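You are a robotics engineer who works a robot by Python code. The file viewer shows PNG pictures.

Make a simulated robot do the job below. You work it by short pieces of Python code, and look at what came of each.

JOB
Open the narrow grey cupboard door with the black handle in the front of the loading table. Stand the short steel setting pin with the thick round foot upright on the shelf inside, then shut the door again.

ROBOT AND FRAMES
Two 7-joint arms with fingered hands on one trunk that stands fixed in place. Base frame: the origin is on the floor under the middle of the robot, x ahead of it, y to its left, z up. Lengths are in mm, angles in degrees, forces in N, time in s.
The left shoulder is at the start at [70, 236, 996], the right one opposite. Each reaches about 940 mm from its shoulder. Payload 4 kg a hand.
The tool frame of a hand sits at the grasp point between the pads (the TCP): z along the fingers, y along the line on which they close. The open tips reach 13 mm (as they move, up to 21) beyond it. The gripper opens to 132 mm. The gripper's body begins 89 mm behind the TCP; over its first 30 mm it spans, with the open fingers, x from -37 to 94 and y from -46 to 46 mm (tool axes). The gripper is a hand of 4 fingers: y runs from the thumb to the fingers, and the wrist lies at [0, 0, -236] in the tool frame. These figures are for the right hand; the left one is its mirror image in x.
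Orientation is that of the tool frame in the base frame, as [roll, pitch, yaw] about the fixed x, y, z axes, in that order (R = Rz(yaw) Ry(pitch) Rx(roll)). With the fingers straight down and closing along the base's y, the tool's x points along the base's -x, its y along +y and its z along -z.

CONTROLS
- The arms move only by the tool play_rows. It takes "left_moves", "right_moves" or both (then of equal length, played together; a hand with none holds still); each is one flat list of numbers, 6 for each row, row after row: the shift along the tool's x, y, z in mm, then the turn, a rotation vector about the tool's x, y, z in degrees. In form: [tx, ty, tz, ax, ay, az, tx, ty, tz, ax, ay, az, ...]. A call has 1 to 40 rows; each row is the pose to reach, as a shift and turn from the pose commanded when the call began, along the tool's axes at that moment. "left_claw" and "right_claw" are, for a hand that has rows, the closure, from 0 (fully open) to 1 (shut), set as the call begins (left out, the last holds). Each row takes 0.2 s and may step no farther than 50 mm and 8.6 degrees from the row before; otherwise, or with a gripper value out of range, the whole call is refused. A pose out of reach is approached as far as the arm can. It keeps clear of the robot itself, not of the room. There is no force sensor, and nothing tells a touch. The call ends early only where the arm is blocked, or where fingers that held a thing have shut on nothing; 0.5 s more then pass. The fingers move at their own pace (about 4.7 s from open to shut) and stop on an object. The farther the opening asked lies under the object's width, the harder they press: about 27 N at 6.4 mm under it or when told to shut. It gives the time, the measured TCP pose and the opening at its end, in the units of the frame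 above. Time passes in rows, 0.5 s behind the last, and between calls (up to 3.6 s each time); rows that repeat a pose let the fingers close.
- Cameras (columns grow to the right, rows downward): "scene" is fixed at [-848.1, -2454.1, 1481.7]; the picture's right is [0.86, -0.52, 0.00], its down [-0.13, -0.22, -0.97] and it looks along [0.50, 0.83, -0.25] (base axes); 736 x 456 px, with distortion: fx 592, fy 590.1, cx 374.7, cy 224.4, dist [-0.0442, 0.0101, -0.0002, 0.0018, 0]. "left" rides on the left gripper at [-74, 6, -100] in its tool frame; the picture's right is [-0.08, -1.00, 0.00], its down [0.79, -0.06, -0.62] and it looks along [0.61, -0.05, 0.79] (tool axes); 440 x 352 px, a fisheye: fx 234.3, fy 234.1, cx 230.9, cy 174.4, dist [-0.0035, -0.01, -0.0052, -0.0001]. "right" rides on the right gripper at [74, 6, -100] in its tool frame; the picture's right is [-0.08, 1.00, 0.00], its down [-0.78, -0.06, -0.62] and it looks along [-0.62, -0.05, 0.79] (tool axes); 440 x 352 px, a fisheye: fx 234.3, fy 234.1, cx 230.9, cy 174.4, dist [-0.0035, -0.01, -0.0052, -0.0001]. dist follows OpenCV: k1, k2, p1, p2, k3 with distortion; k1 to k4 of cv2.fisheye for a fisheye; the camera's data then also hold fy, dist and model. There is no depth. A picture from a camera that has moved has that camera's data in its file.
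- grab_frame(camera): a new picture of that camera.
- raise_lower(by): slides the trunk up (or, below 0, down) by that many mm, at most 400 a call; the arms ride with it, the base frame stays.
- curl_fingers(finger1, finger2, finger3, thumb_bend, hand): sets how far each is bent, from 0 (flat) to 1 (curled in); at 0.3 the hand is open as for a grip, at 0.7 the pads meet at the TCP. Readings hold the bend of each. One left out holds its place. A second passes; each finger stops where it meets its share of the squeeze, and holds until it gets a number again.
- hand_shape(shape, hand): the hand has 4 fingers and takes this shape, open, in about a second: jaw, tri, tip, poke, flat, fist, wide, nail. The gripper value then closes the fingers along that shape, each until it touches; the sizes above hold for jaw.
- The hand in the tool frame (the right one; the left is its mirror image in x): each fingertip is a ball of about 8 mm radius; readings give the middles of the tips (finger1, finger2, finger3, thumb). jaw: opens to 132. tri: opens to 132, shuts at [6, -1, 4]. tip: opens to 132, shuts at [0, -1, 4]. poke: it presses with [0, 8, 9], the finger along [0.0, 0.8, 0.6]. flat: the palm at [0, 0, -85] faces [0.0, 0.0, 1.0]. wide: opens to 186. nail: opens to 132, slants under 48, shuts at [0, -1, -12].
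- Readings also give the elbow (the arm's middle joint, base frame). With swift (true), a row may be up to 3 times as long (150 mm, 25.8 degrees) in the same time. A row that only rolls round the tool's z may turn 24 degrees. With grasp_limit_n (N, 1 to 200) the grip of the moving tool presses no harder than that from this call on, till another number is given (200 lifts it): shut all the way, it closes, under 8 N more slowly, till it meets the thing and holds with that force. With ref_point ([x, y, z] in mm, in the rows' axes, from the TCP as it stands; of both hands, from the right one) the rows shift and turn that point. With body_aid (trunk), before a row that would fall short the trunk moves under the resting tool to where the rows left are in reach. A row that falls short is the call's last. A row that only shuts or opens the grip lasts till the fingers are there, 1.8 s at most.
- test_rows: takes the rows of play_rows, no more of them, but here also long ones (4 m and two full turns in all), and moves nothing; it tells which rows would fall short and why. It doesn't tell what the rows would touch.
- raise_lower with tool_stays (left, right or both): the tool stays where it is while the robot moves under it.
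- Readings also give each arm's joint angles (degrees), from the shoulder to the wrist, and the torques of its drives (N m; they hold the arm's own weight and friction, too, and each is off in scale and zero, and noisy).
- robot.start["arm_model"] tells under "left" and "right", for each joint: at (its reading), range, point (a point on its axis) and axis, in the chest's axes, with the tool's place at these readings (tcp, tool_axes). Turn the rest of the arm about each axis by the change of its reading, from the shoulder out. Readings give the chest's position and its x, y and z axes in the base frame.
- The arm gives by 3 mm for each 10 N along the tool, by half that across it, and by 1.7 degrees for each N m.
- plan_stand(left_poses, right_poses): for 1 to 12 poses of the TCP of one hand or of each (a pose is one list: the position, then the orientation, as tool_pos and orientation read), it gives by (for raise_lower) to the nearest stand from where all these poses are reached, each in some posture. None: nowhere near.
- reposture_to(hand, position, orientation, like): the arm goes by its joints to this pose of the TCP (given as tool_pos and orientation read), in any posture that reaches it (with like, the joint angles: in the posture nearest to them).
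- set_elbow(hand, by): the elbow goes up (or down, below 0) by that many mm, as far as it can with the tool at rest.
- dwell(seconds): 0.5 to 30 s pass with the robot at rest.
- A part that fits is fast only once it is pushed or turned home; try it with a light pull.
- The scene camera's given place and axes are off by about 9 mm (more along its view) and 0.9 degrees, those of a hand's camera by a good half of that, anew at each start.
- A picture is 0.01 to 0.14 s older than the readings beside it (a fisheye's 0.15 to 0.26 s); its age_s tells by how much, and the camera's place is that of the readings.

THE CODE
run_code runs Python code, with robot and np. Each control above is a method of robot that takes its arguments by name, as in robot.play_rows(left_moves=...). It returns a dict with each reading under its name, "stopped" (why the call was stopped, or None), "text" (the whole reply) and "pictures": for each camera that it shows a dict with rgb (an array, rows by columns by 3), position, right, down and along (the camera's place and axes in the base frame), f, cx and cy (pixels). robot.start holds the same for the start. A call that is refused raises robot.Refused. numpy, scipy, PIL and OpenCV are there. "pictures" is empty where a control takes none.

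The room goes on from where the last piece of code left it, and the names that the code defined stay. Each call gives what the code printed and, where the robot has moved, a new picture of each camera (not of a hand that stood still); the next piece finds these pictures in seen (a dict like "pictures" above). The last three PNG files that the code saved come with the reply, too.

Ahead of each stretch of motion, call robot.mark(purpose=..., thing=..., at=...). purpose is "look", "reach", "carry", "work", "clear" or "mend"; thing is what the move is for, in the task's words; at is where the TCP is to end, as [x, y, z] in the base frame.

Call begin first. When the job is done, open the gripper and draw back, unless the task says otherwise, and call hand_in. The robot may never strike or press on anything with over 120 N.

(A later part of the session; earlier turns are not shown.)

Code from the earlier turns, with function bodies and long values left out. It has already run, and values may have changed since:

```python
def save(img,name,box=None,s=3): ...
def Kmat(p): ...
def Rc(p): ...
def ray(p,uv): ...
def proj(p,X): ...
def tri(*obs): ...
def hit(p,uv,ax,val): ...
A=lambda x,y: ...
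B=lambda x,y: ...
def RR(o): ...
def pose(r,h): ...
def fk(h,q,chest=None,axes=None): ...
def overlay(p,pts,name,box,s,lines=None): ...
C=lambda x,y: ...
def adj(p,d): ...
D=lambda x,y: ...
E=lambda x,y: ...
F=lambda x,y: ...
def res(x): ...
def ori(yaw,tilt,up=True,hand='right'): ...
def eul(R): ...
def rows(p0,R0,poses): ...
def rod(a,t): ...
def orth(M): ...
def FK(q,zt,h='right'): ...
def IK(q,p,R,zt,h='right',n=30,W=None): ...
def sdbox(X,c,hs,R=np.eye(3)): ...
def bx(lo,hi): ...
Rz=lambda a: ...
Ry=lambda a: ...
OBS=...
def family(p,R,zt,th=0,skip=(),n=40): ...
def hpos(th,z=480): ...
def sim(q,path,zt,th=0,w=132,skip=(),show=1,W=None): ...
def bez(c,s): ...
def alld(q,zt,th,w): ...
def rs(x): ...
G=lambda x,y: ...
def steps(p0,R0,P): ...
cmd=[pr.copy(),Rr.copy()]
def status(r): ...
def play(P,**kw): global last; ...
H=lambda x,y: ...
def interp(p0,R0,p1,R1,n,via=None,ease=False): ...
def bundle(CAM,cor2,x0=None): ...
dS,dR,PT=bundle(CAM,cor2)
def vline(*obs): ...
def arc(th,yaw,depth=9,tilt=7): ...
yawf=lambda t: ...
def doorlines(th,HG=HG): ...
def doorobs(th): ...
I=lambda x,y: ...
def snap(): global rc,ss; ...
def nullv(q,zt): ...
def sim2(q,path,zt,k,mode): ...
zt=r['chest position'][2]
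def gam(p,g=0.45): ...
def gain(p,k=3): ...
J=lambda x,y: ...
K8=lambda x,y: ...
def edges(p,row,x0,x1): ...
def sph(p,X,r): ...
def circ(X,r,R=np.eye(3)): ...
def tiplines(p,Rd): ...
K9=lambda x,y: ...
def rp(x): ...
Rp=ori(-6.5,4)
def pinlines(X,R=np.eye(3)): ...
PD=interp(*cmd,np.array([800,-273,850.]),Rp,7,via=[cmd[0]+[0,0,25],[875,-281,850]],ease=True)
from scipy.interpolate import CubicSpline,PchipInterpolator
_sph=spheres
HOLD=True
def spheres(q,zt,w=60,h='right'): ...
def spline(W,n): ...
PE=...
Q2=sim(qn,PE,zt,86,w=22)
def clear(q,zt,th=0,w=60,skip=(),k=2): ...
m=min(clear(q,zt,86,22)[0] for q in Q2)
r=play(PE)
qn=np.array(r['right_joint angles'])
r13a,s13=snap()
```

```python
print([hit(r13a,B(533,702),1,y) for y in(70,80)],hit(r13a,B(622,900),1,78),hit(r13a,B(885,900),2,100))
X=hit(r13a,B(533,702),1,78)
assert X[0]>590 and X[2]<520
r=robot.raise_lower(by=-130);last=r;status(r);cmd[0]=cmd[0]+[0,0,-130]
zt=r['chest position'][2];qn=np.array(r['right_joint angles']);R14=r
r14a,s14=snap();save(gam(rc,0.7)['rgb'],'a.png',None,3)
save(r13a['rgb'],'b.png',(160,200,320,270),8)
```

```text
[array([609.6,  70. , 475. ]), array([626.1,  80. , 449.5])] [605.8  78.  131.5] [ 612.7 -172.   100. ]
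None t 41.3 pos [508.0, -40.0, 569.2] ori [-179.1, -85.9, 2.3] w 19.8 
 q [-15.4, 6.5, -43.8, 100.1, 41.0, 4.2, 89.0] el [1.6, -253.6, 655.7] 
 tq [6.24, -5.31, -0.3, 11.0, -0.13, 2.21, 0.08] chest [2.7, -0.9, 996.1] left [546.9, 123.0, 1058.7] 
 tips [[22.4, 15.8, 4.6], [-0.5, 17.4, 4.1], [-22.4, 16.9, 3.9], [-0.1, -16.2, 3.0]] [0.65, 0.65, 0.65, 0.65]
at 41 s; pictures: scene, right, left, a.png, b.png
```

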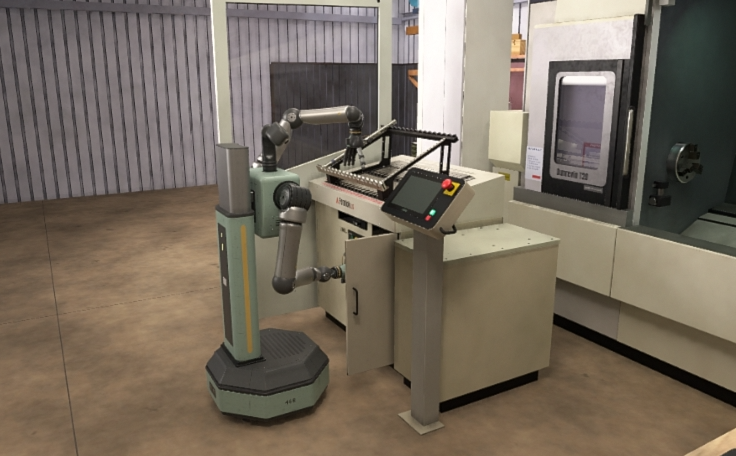

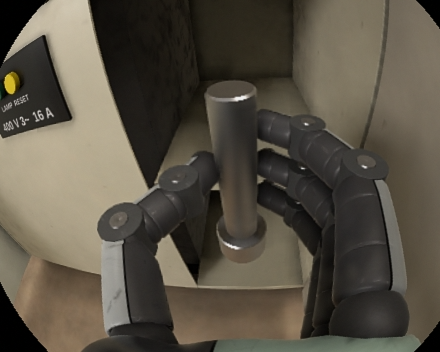

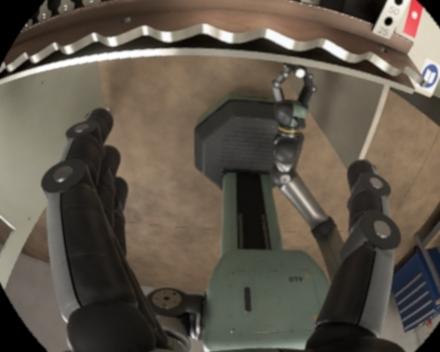

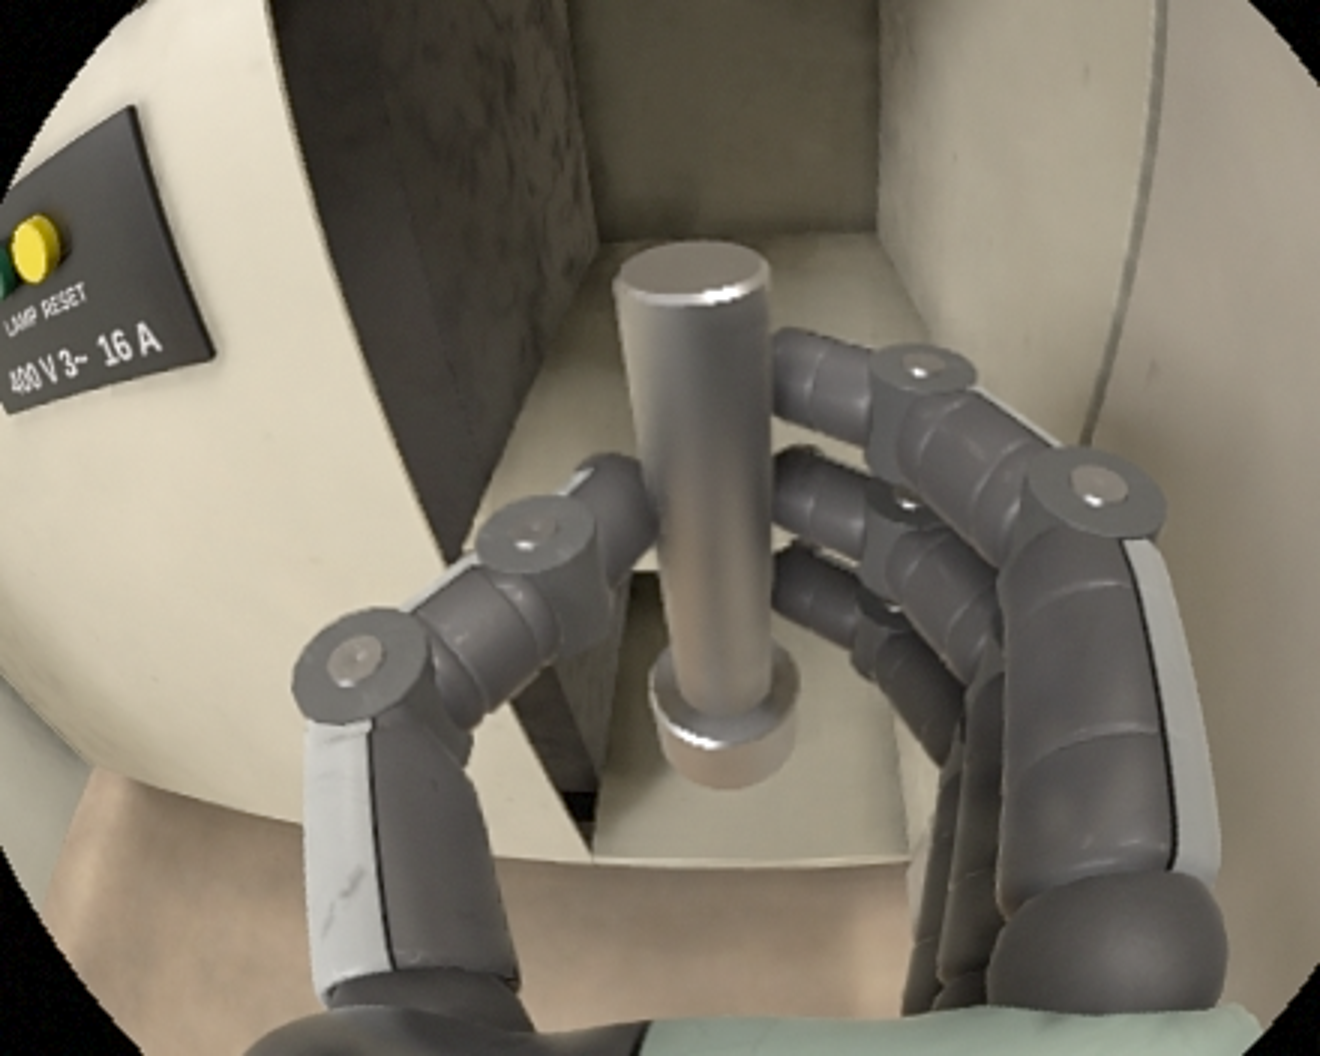

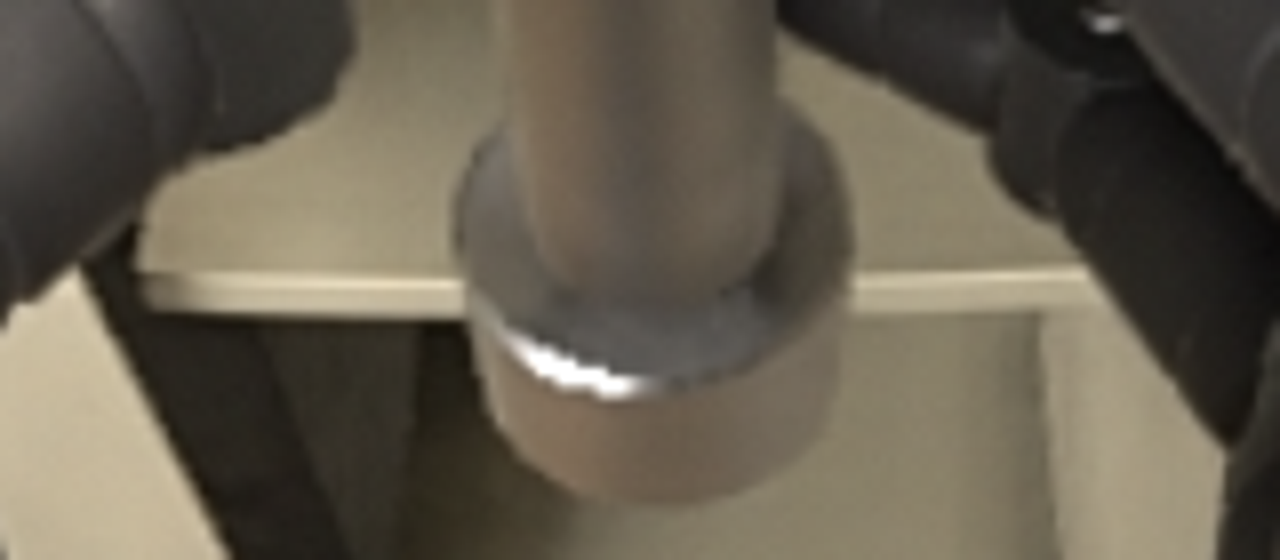

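```python
def col(p,c,y0,y1,w=1):
    g=np.asarray(p['rgb'],float)[y0:y1,c-w:c+w+1].mean((1,2));print(c,y0,g.round().astype(int).tolist())
col(r13a,214,229,244);col(r13a,275,229,244);col(r14a,216,178,196);col(r14a,280,177,193,0)
save(r14a['rgb'],'a.png',(140,150,310,220),8)
def hline(*obs):
    A=[];b=[]
    for p,uv in obs:
        o,d=ray(p,uv);n=np.array([-d[2],d[0]]);n/=np.linalg.norm(n);A.append(n);b.append(n@o[[0,2]])
    x=np.linalg.lstsq(np.array(A),np.array(b),rcond=None)[0];return x,np.array(A)@x-b
print('lower edge',hline((r13a,(214,239.4)),(r14a,(216,190))))
print('panel BR',tri((r13a,B(330,587)),(r14a,B(215,358))),'TR',tri((r13a,B(238,398)),(r14a,B(133,105))),PT['plBR'],PT['plTR'])
print('floor edge',hline((r13a,B(750,908)),(r14a,B(750,868))))
print('back left',tri((r13a,B(617,372)),(r14a,B(598,244))))
```

```text
214 229 [144, 144, 144, 142, 139, 155, 211, 181, 177, 172, 123, 29, 18, 25, 26]
275 229 [126, 126, 125, 122, 124, 177, 181, 165, 164, 159, 125, 120, 121, 121, 121]
216 178 [33, 33, 34, 39, 55, 92, 127, 148, 151, 155, 158, 148, 47, 8, 10, 11, 13, 13]
280 177 [59, 57, 55, 51, 49, 47, 47, 72, 109, 92, 64, 43, 32, 16, 19, 21]
lower edge (array([631.2, 425.3]), array([-0., -0.]))
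panel BR (array([609.5, 152.7, 565.9]), array([0.2, 0.2])) TR (array([611. , 151.8, 673.5]), array([0.7, 0.7])) [616.1 157.9 564.9] [619.  160.8 672.6]
floor edge (array([617.7,  73.9]), array([0., 0.]))
back left (array([978.7,  74.3, 459.4]), array([0.1, 0.1]))
at 41 s; pictures: a.png
```

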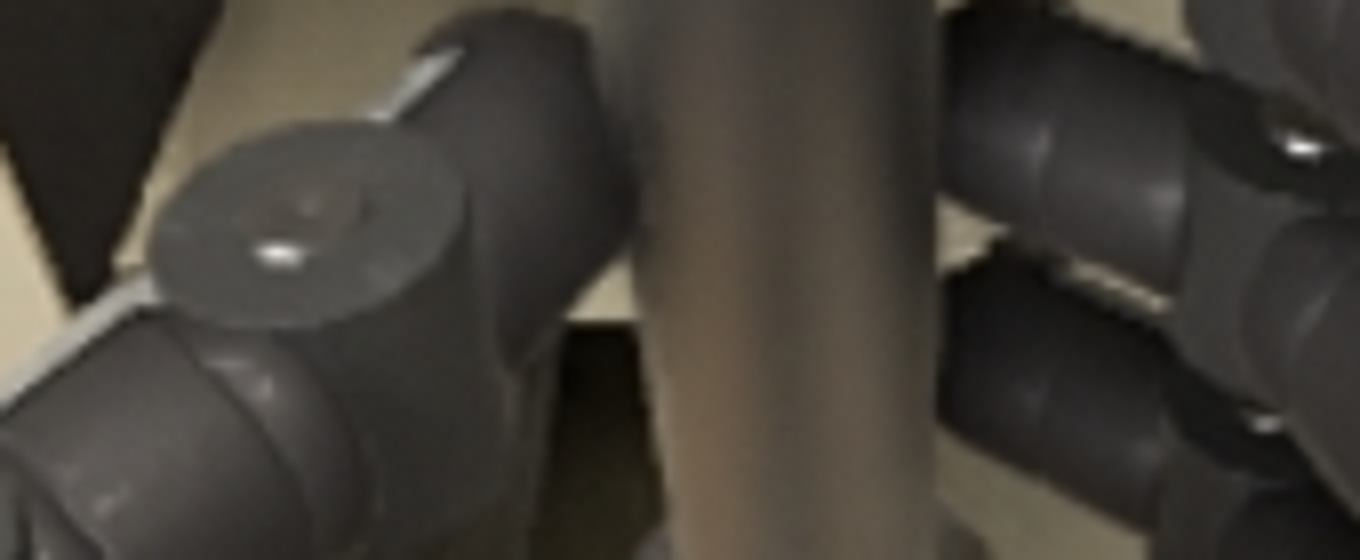

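```python
print(hit(r13a,(214,234.2),0,631.2),tri((r13a,(176.7,233.6)),(r14a,(153.9,182.7))))
print('left edge',[hit(r14a,B(*u),2,443) for u in[(598,244),(540,372),(480,505)]],'right',[hit(r14a,B(*u),2,443) for u in[(877,233),(930,335)]])
OBS['shelf']=bx([629,-175,424],[1020,82,444]);OBS['rwall']=bx([610,-190,70],[1020,-168,775]);OBS['frontL']=bx([611,78,0],[1250,750,775])
for yaw,y in((0,-28),(2,-25),(-2,-35)):
    Rq=ori(yaw,4);PF=interp(*cmd,np.array([702,y,546.]),Rq,8,via=[[640,y,566]],ease=True)
    Q2=sim(qn,PF+[(np.array([702,y,521.]),Rq)],zt,show=0);print(yaw,y,Q2[-1].round(),clear(Q2[-1],zt,86,45,('shelf',),k=4))
print(robot.test_rows(right_moves=rows(*cmd,PF+[(np.array([702,y,515.]),Rq)]))['text'])
```

```text
[631.2  16.6 442.6] (array([630.2,  84.4, 442.8]), array([0.7, 0.7]))
left edge [array([1027.,   85.,  443.]), array([788.7,  82.9, 443. ]), array([660.6,  85.1, 443. ])] right [array([1026.3, -169. ,  443. ]), array([ 819.9, -167.6,  443. ])]
0 -28 [ 13.  -8. -33.  57.  34.  10. 100.] [(22, 'chest', 'up'), (28, 'door', 'fore'), (46, 'frontL', 'thumb'), (53, 'shelf', 'palm')]
2 -25 [ 13.  -7. -33.  58.  32.  10. 101.] [(23, 'door', 'fore'), (27, 'chest', 'up'), (45, 'frontL', 'thumb'), (53, 'shelf', 'palm')]
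-2 -35 [ 13.  -9. -32.  56.  36.  11. 100.] [(19, 'chest', 'up'), (32, 'door', 'fore'), (52, 'frontL', 'thumb'), (53, 'shelf', 'palm')]
every row is in reach
right fingertips at the last pose, as now bent (base frame): [[705.0, -51.0, 536.0], [702.0, -52.0, 513.0], [701.0, -52.0, 490.0], [701.0, -19.0, 513.0]]
at 41 s; pictures: scene
```

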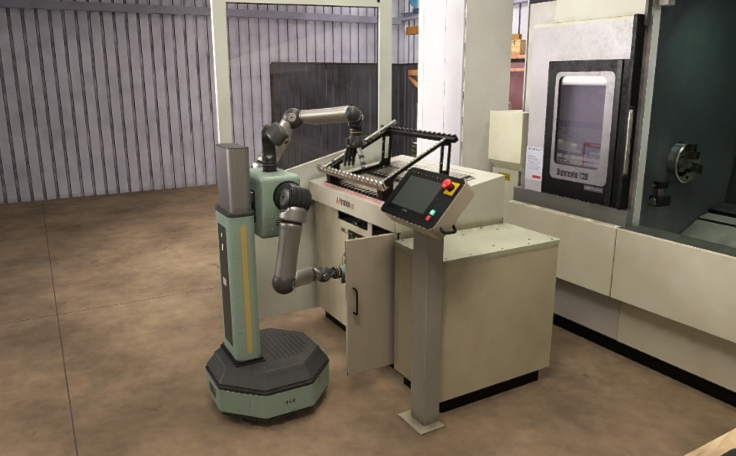

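```python
Rq=ori(-2,4);PF=interp(*cmd,np.array([700,-26,536.]),Rq,9,via=[[660,-25,566]],ease=True);print(steps(*cmd,PF).T)
robot.mark(purpose='carry',thing='short steel setting pin',at=[700,-26,521])
t=robot.test_rows(right_moves=rows(*cmd,PF+[(np.array([700,-26,515.]),Rq)]))['text'];print(t);assert t.startswith('every')
r=play(PF);qn=np.array(r['right_joint angles']);print(clear(qn,zt,86,22,k=4));R15=r
r15a,s15=snap()
SL=[([631,84,443],[1027,84,443]),([631,-168,443],[1027,-168,443]),([631,84,443],[631,-168,443]),([1027,84,443],[1027,-168,443])]
overlay(gam(rc,0.7),{},'a.png',None,3,SL)
```

```text
[[21.1 27.5 30.2 29.6 26.5 22.1 17.  12.1  7.7]
 [ 0.4  0.5  0.6  0.7  0.7  0.7  0.6  0.5  0.4]]
every row is in reach
right fingertips at the last pose, as now bent (base frame): [[703.0, -42.0, 536.0], [700.0, -43.0, 513.0], [699.0, -43.0, 490.0], [699.0, -10.0, 513.0]]
None t 44.3 pos [697.6, -25.4, 533.9] ori [180.0, -86.0, -1.9] w 19.8 
 q [13.7, -7.1, -38.5, 59.7, 40.6, 5.8, 102.3] el [173.4, -174.7, 670.0] 
 tq [16.41, -8.01, -0.19, 10.68, 0.67, 2.05, -0.03] chest [3.1, -0.0, 996.7] left [546.5, 122.5, 1056.7] 
 tips [[22.9, 15.4, 3.7], [-0.5, 17.4, 4.1], [-22.4, 16.9, 3.9], [-0.5, -17.5, 3.0]] [0.66, 0.65, 0.65, 0.65]
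 err [-2.4  0.6 -2.1] [-0.   0.   0.1]
[(9, 'shelf', 'pin'), (25, 'chest', 'up'), (34, 'door', 'fore'), (45, 'frontL', 'thumb')]
at 44 s; pictures: scene, right, a.png
```

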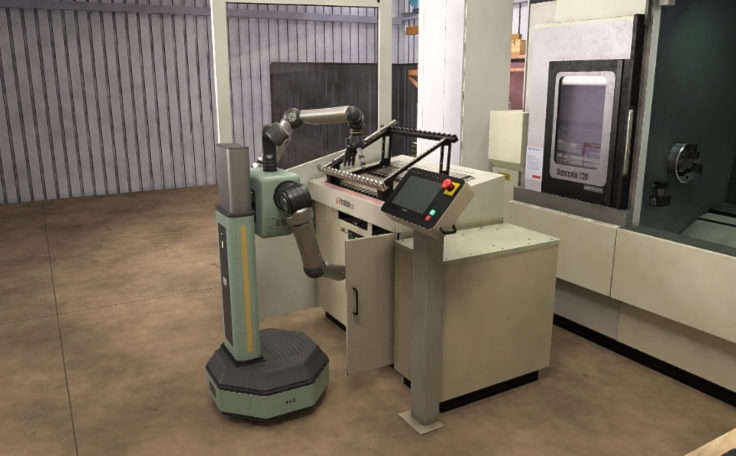

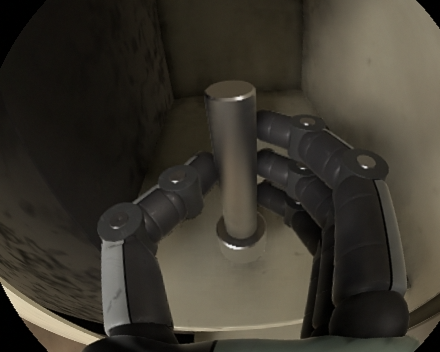

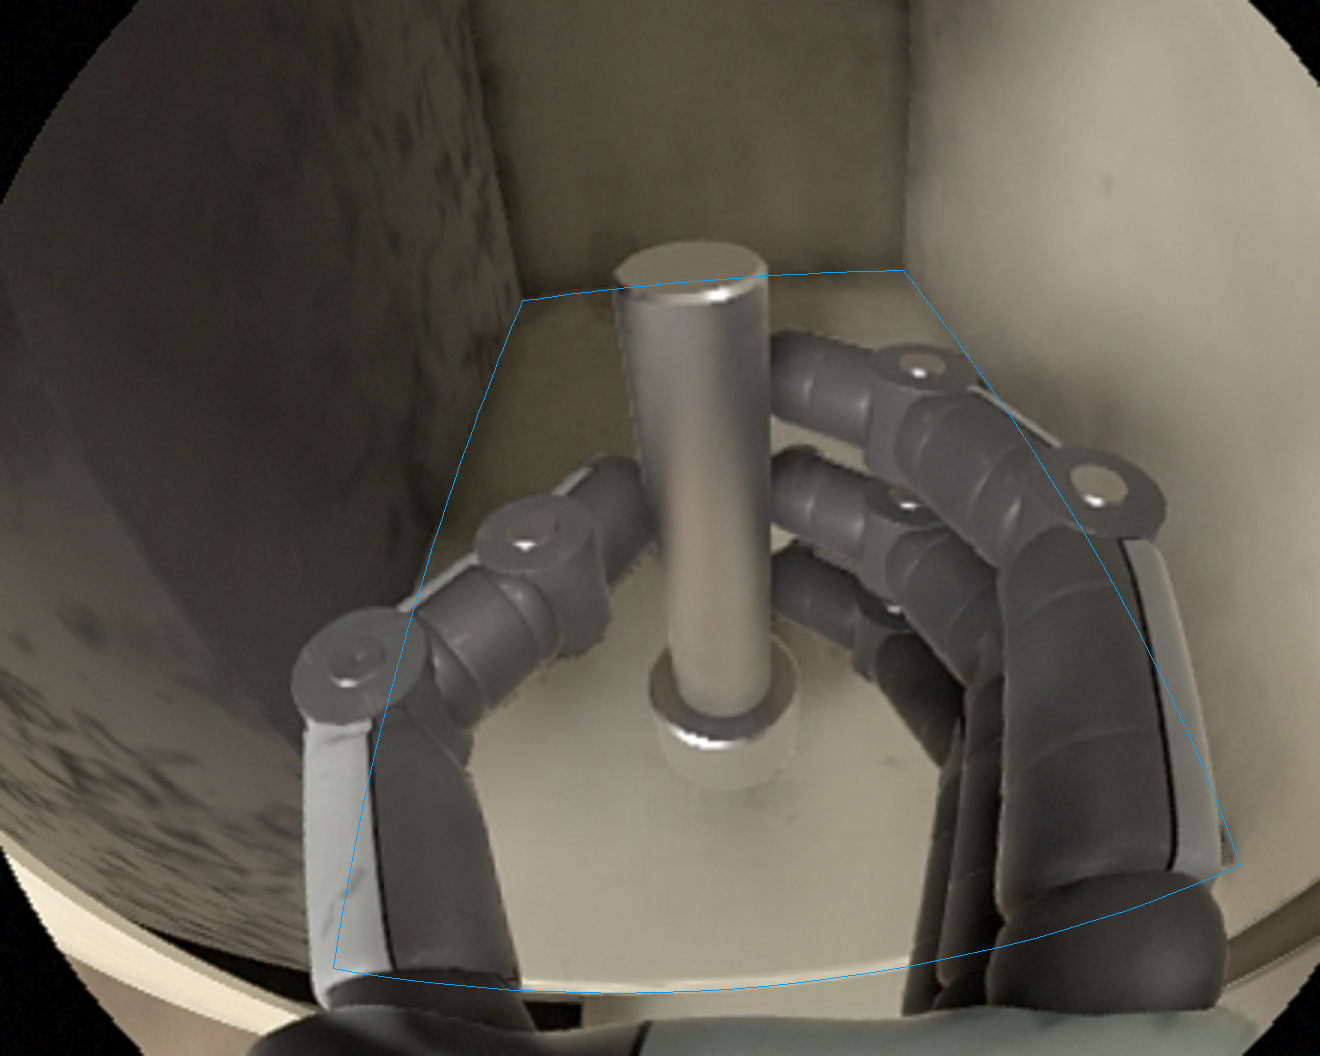

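```python
r=play([(np.array([700,-26,z]),Rq) for z in(532,528,525,523,521.5)]);R16=r
r16a,s16=snap();overlay(gam(rc,0.7),{},'a.png',None,3,SL)
```

```text
None t 45.7 pos [696.6, -24.5, 520.7] ori [-179.2, -86.1, -2.6] w 19.7 
 q [16.2, -6.4, -43.2, 54.2, 44.3, 5.8, 108.4] el [186.3, -176.1, 675.0] 
 tq [16.95, -7.41, 0.76, 10.15, 1.09, 1.95, -0.01] chest [3.2, -0.2, 997.0] left [546.5, 122.2, 1056.8] 
 tips [[22.9, 15.4, 3.7], [-0.5, 17.4, 4.1], [-22.4, 16.9, 3.9], [-0.5, -17.5, 3.0]] [0.66, 0.65, 0.65, 0.65]
 err [-3.4  1.5 -0.8] [ 0.1 -0.1  0.2]
at 46 s; pictures: scene, right, a.png
```

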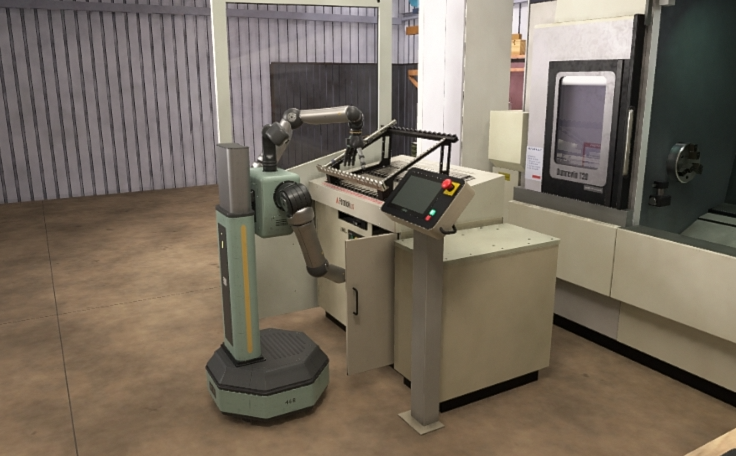

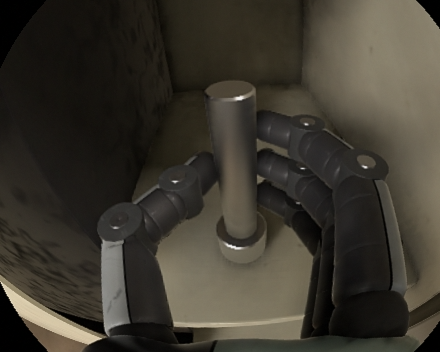

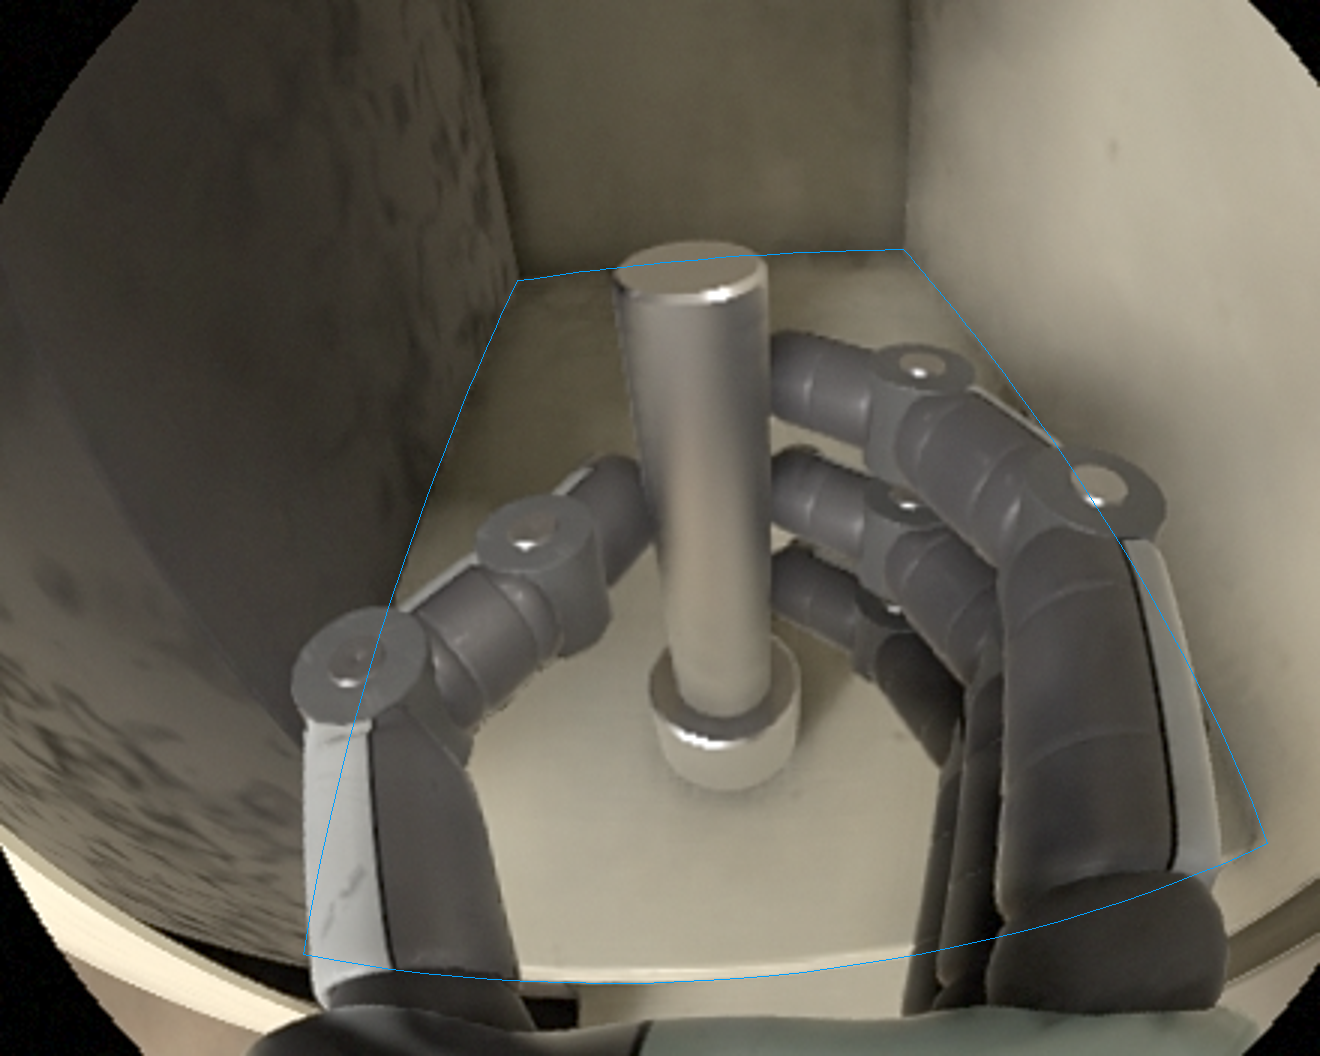

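```python
r=play([(np.array([700,-26,z]),Rq) for z in(519.5,518)]);qn=np.array(r['right_joint angles']);print(clear(qn,zt,86,22,k=4))
r17a,s17=snap();overlay(gam(rc,0.7),{},'a.png',(150,60,330,290),5)
```

```text
None t 46.3 pos [697.1, -25.1, 516.6] ori [-179.9, -86.0, -1.9] w 19.7 
 q [16.3, -6.6, -42.9, 53.3, 44.1, 6.4, 108.7] el [186.3, -172.6, 672.0] 
 tq [17.45, -8.31, 0.72, 10.12, 1.04, 2.12, 0.04] chest [3.1, -0.2, 996.9] left [546.4, 122.4, 1056.7] 
 tips [[22.9, 15.4, 3.7], [-0.5, 17.4, 4.1], [-22.4, 16.9, 3.9], [-0.5, -17.5, 3.0]] [0.66, 0.65, 0.65, 0.65]
 err [-2.9  0.9 -1.4] [ 0.  -0.   0.2]
[(-8, 'shelf', 'pin'), (25, 'chest', 'up'), (29, 'door', 'fore'), (47, 'frontL', 'thumb')]
at 46 s; pictures: scene, right, a.png
```

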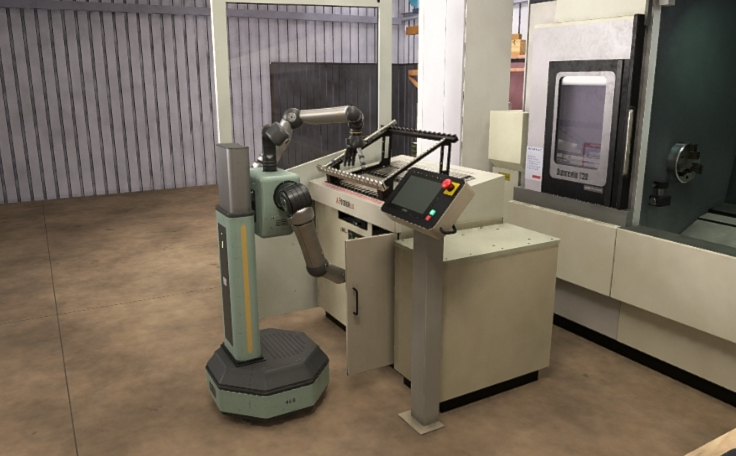

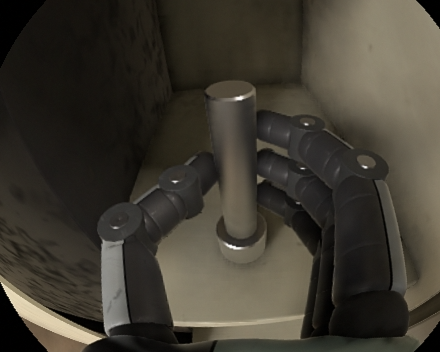

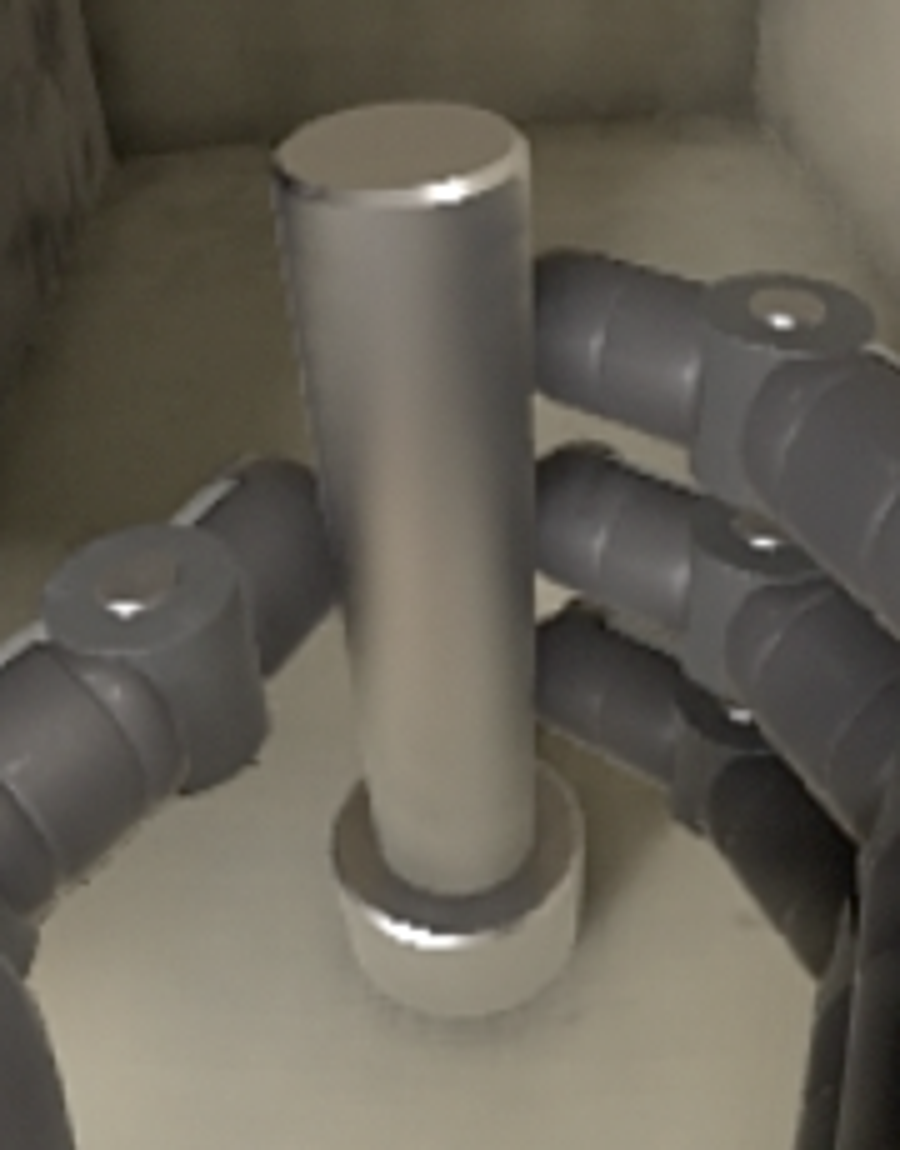

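```python
print('BL',tri((r14a,B(598,244)),(r16a,B(518,281))),'BR',tri((r14a,B(877,233)),(r16a,B(906,256))))
for z in(443,438,433):
    print(z,'right',[hit(p,B(*u),2,z)[:2] for p,u in[(r14a,(877,233)),(r14a,(930,335)),(r16a,(906,256)),(r16a,(1255,838))]],'left',[hit(p,B(*u),2,z)[:2] for p,u in[(r13a,(531,702)),(r14a,(540,372)),(r14a,(480,505)),(r16a,(518,281)),(r16a,(392,590))]],'front',[hit(p,u,2,z)[0].round(1) for p,u in[(r13a,(214,234.2)),(r14a,(153.9,182.7)),(r15a,B(640,980)),(r16a,B(640,968))]])
```

```text
BL (array([1046. ,   88.6,  435.9]), array([0.8, 0.8])) BR (array([1013.4, -166. ,  445.4]), array([2., 2.]))
443 right [array([1026.3, -169. ]), array([ 819.9, -167.6]), array([1014.3, -165.9]), array([ 634.1, -164.2])] left [array([630.3,  83.8]), array([788.7,  82.9]), array([660.6,  85.1]), array([1025.6,   82.8]), array([757.7,  84.7])] front [np.float64(630.9), np.float64(629.6), np.float64(634.3), np.float64(634.5)]
438 right [array([1041. , -171.9]), array([ 829.6, -170.5]), array([1027.2, -170.3]), array([ 635.1, -168.6])] left [array([633.5,  85.8]), array([797.7,  86.1]), array([666.5,  88.3]), array([1038.9,   86.2]), array([762.6,  88.2])] front [np.float64(634.2), np.float64(634.8), np.float64(635.2), np.float64(635.6)]
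433 right [array([1055.6, -174.8]), array([ 839.4, -173.3]), array([1040.1, -174.7]), array([ 636.1, -172.9])] left [array([636.8,  87.7]), array([806.7,  89.2]), array([672.4,  91.4]), array([1052.2,   89.6]), array([767.5,  91.6])] front [np.float64(637.4), np.float64(639.9), np.float64(636.2), np.float64(636.6)]
at 46 s; pictures: none, as the robot has not moved
```

```python
r=play([(np.array([700,-26,z]),Rq) for z in(515,513)]);qn=np.array(r['right_joint angles']);print(clear(qn,zt,86,22,k=4))
r18a,s18=snap();overlay(gam(rc,0.7),{},'a.png',(150,60,330,290),5)
```

```text
None t 47.0 pos [697.6, -25.5, 514.2] ori [-179.0, -86.2, -2.9] w 19.8 
 q [17.4, -6.4, -45.0, 51.3, 45.7, 6.1, 111.1] el [195.4, -173.5, 674.2] 
 tq [11.85, -7.05, 0.45, 6.1, 0.01, 0.32, 0.07] chest [2.3, 0.9, 995.6] left [546.3, 122.8, 1058.1] 
 tips [[22.8, 15.8, 4.4], [-0.5, 17.4, 4.1], [-22.4, 16.9, 3.9], [-0.5, -17.5, 3.0]] [0.66, 0.65, 0.65, 0.65]
 err [-2.4  0.5  1.2] [ 0.1 -0.2  0.1]
[(-11, 'shelf', 'pin'), (25, 'chest', 'up'), (27, 'door', 'fore'), (47, 'frontL', 'thumb')]
at 47 s; pictures: scene, a.png
```

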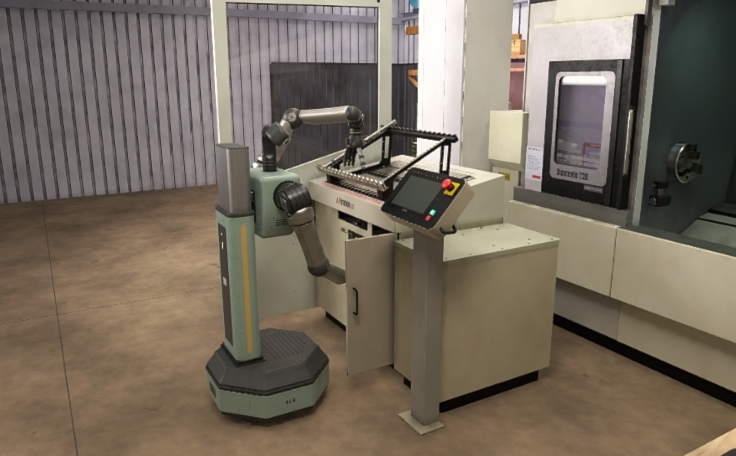

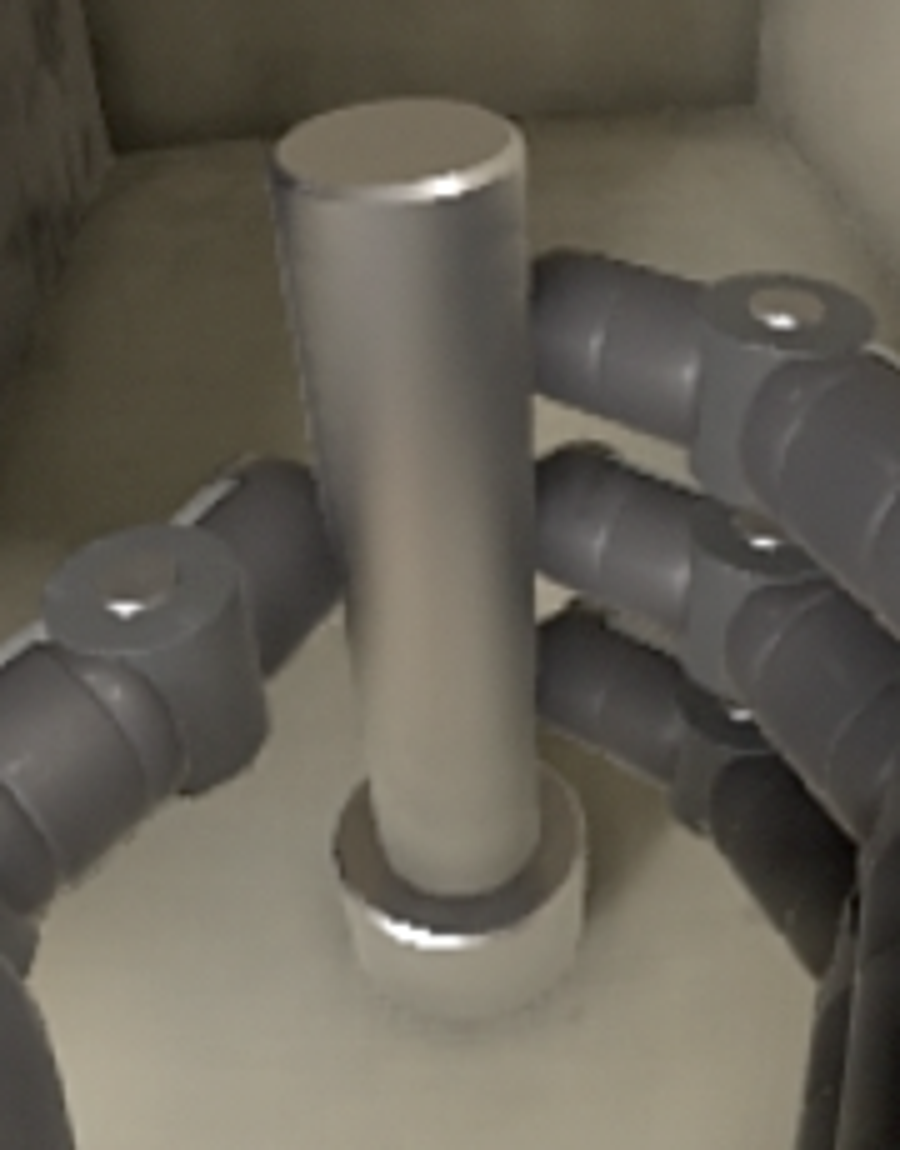

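```python
robot.mark(purpose='clear',thing='short steel setting pin',at=[570,-22,524])
r=play([(cmd[0].copy(),cmd[1])],right_claw=0.68);HOLD=False
r19a,s19=snap();save(gam(rc,0.7)['rgb'],'a.png',None,2)
assert r['right_gripper_width']>38
PG=interp(*cmd,np.array([570,-22,524.]),Rq,6,ease=True)
t=robot.test_rows(right_moves=rows(*cmd,PG))['text'];print(t);assert t.startswith('every')
r=play(PG);qn=np.array(r['right_joint angles']);print(clear(qn,zt,86,42,k=4))
r20a,s20=snap();overlay(gam(rc,0.7),{},'b.png',None,3,pinlines(np.array([695,-25,436.])))
```

```text
None t 48.4 pos [696.6, -24.5, 509.6] ori [-179.7, -86.1, -2.1] w 42.7 
 q [17.4, -6.6, -44.9, 50.7, 45.6, 6.4, 111.3] el [192.3, -173.4, 675.9] 
 tq [14.02, -6.68, 0.66, 7.93, 0.72, 0.93, -0.01] chest [2.6, 1.1, 995.4] left [546.6, 123.1, 1057.8] 
 tips [[23.7, 28.9, 5.0], [-0.2, 28.8, 5.6], [-23.2, 28.7, 4.6], [0.3, -30.7, 2.8]] [0.58, 0.58, 0.57, 0.57]
 err [-3.4  1.5 -3.4] [ 0.  -0.1  0.2]
every row is in reach
right fingertips at the last pose, as now bent (base frame): [[572.0, -51.0, 545.0], [571.0, -51.0, 522.0], [569.0, -51.0, 499.0], [571.0, 8.0, 522.0]]
None t 50.0 pos [566.6, -20.8, 522.0] ori [179.9, -86.0, -1.9] w 43.0 
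 q [0.3, 1.5, -52.9, 76.9, 54.6, 3.5, 102.1] el [91.4, -218.9, 648.2] 
 tq [7.46, -5.91, 0.39, 8.03, 0.28, 1.07, 0.07] chest [2.1, 1.0, 995.2] left [546.5, 122.9, 1057.7] 
 tips [[23.7, 28.9, 5.0], [-0.2, 28.8, 5.6], [-23.2, 28.7, 4.6], [-0.2, -31.4, 3.1]] [0.57, 0.58, 0.57, 0.57]
 err [-3.4  1.2 -2. ] [-0.  0.  0.]
[(55, 'chest', 'up'), (68, 'frontL', 'thumb'), (74, 'shelf', 'fing'), (87, 'door', 'fing')]
at 50 s; pictures: scene, right, a.png, b.png
```

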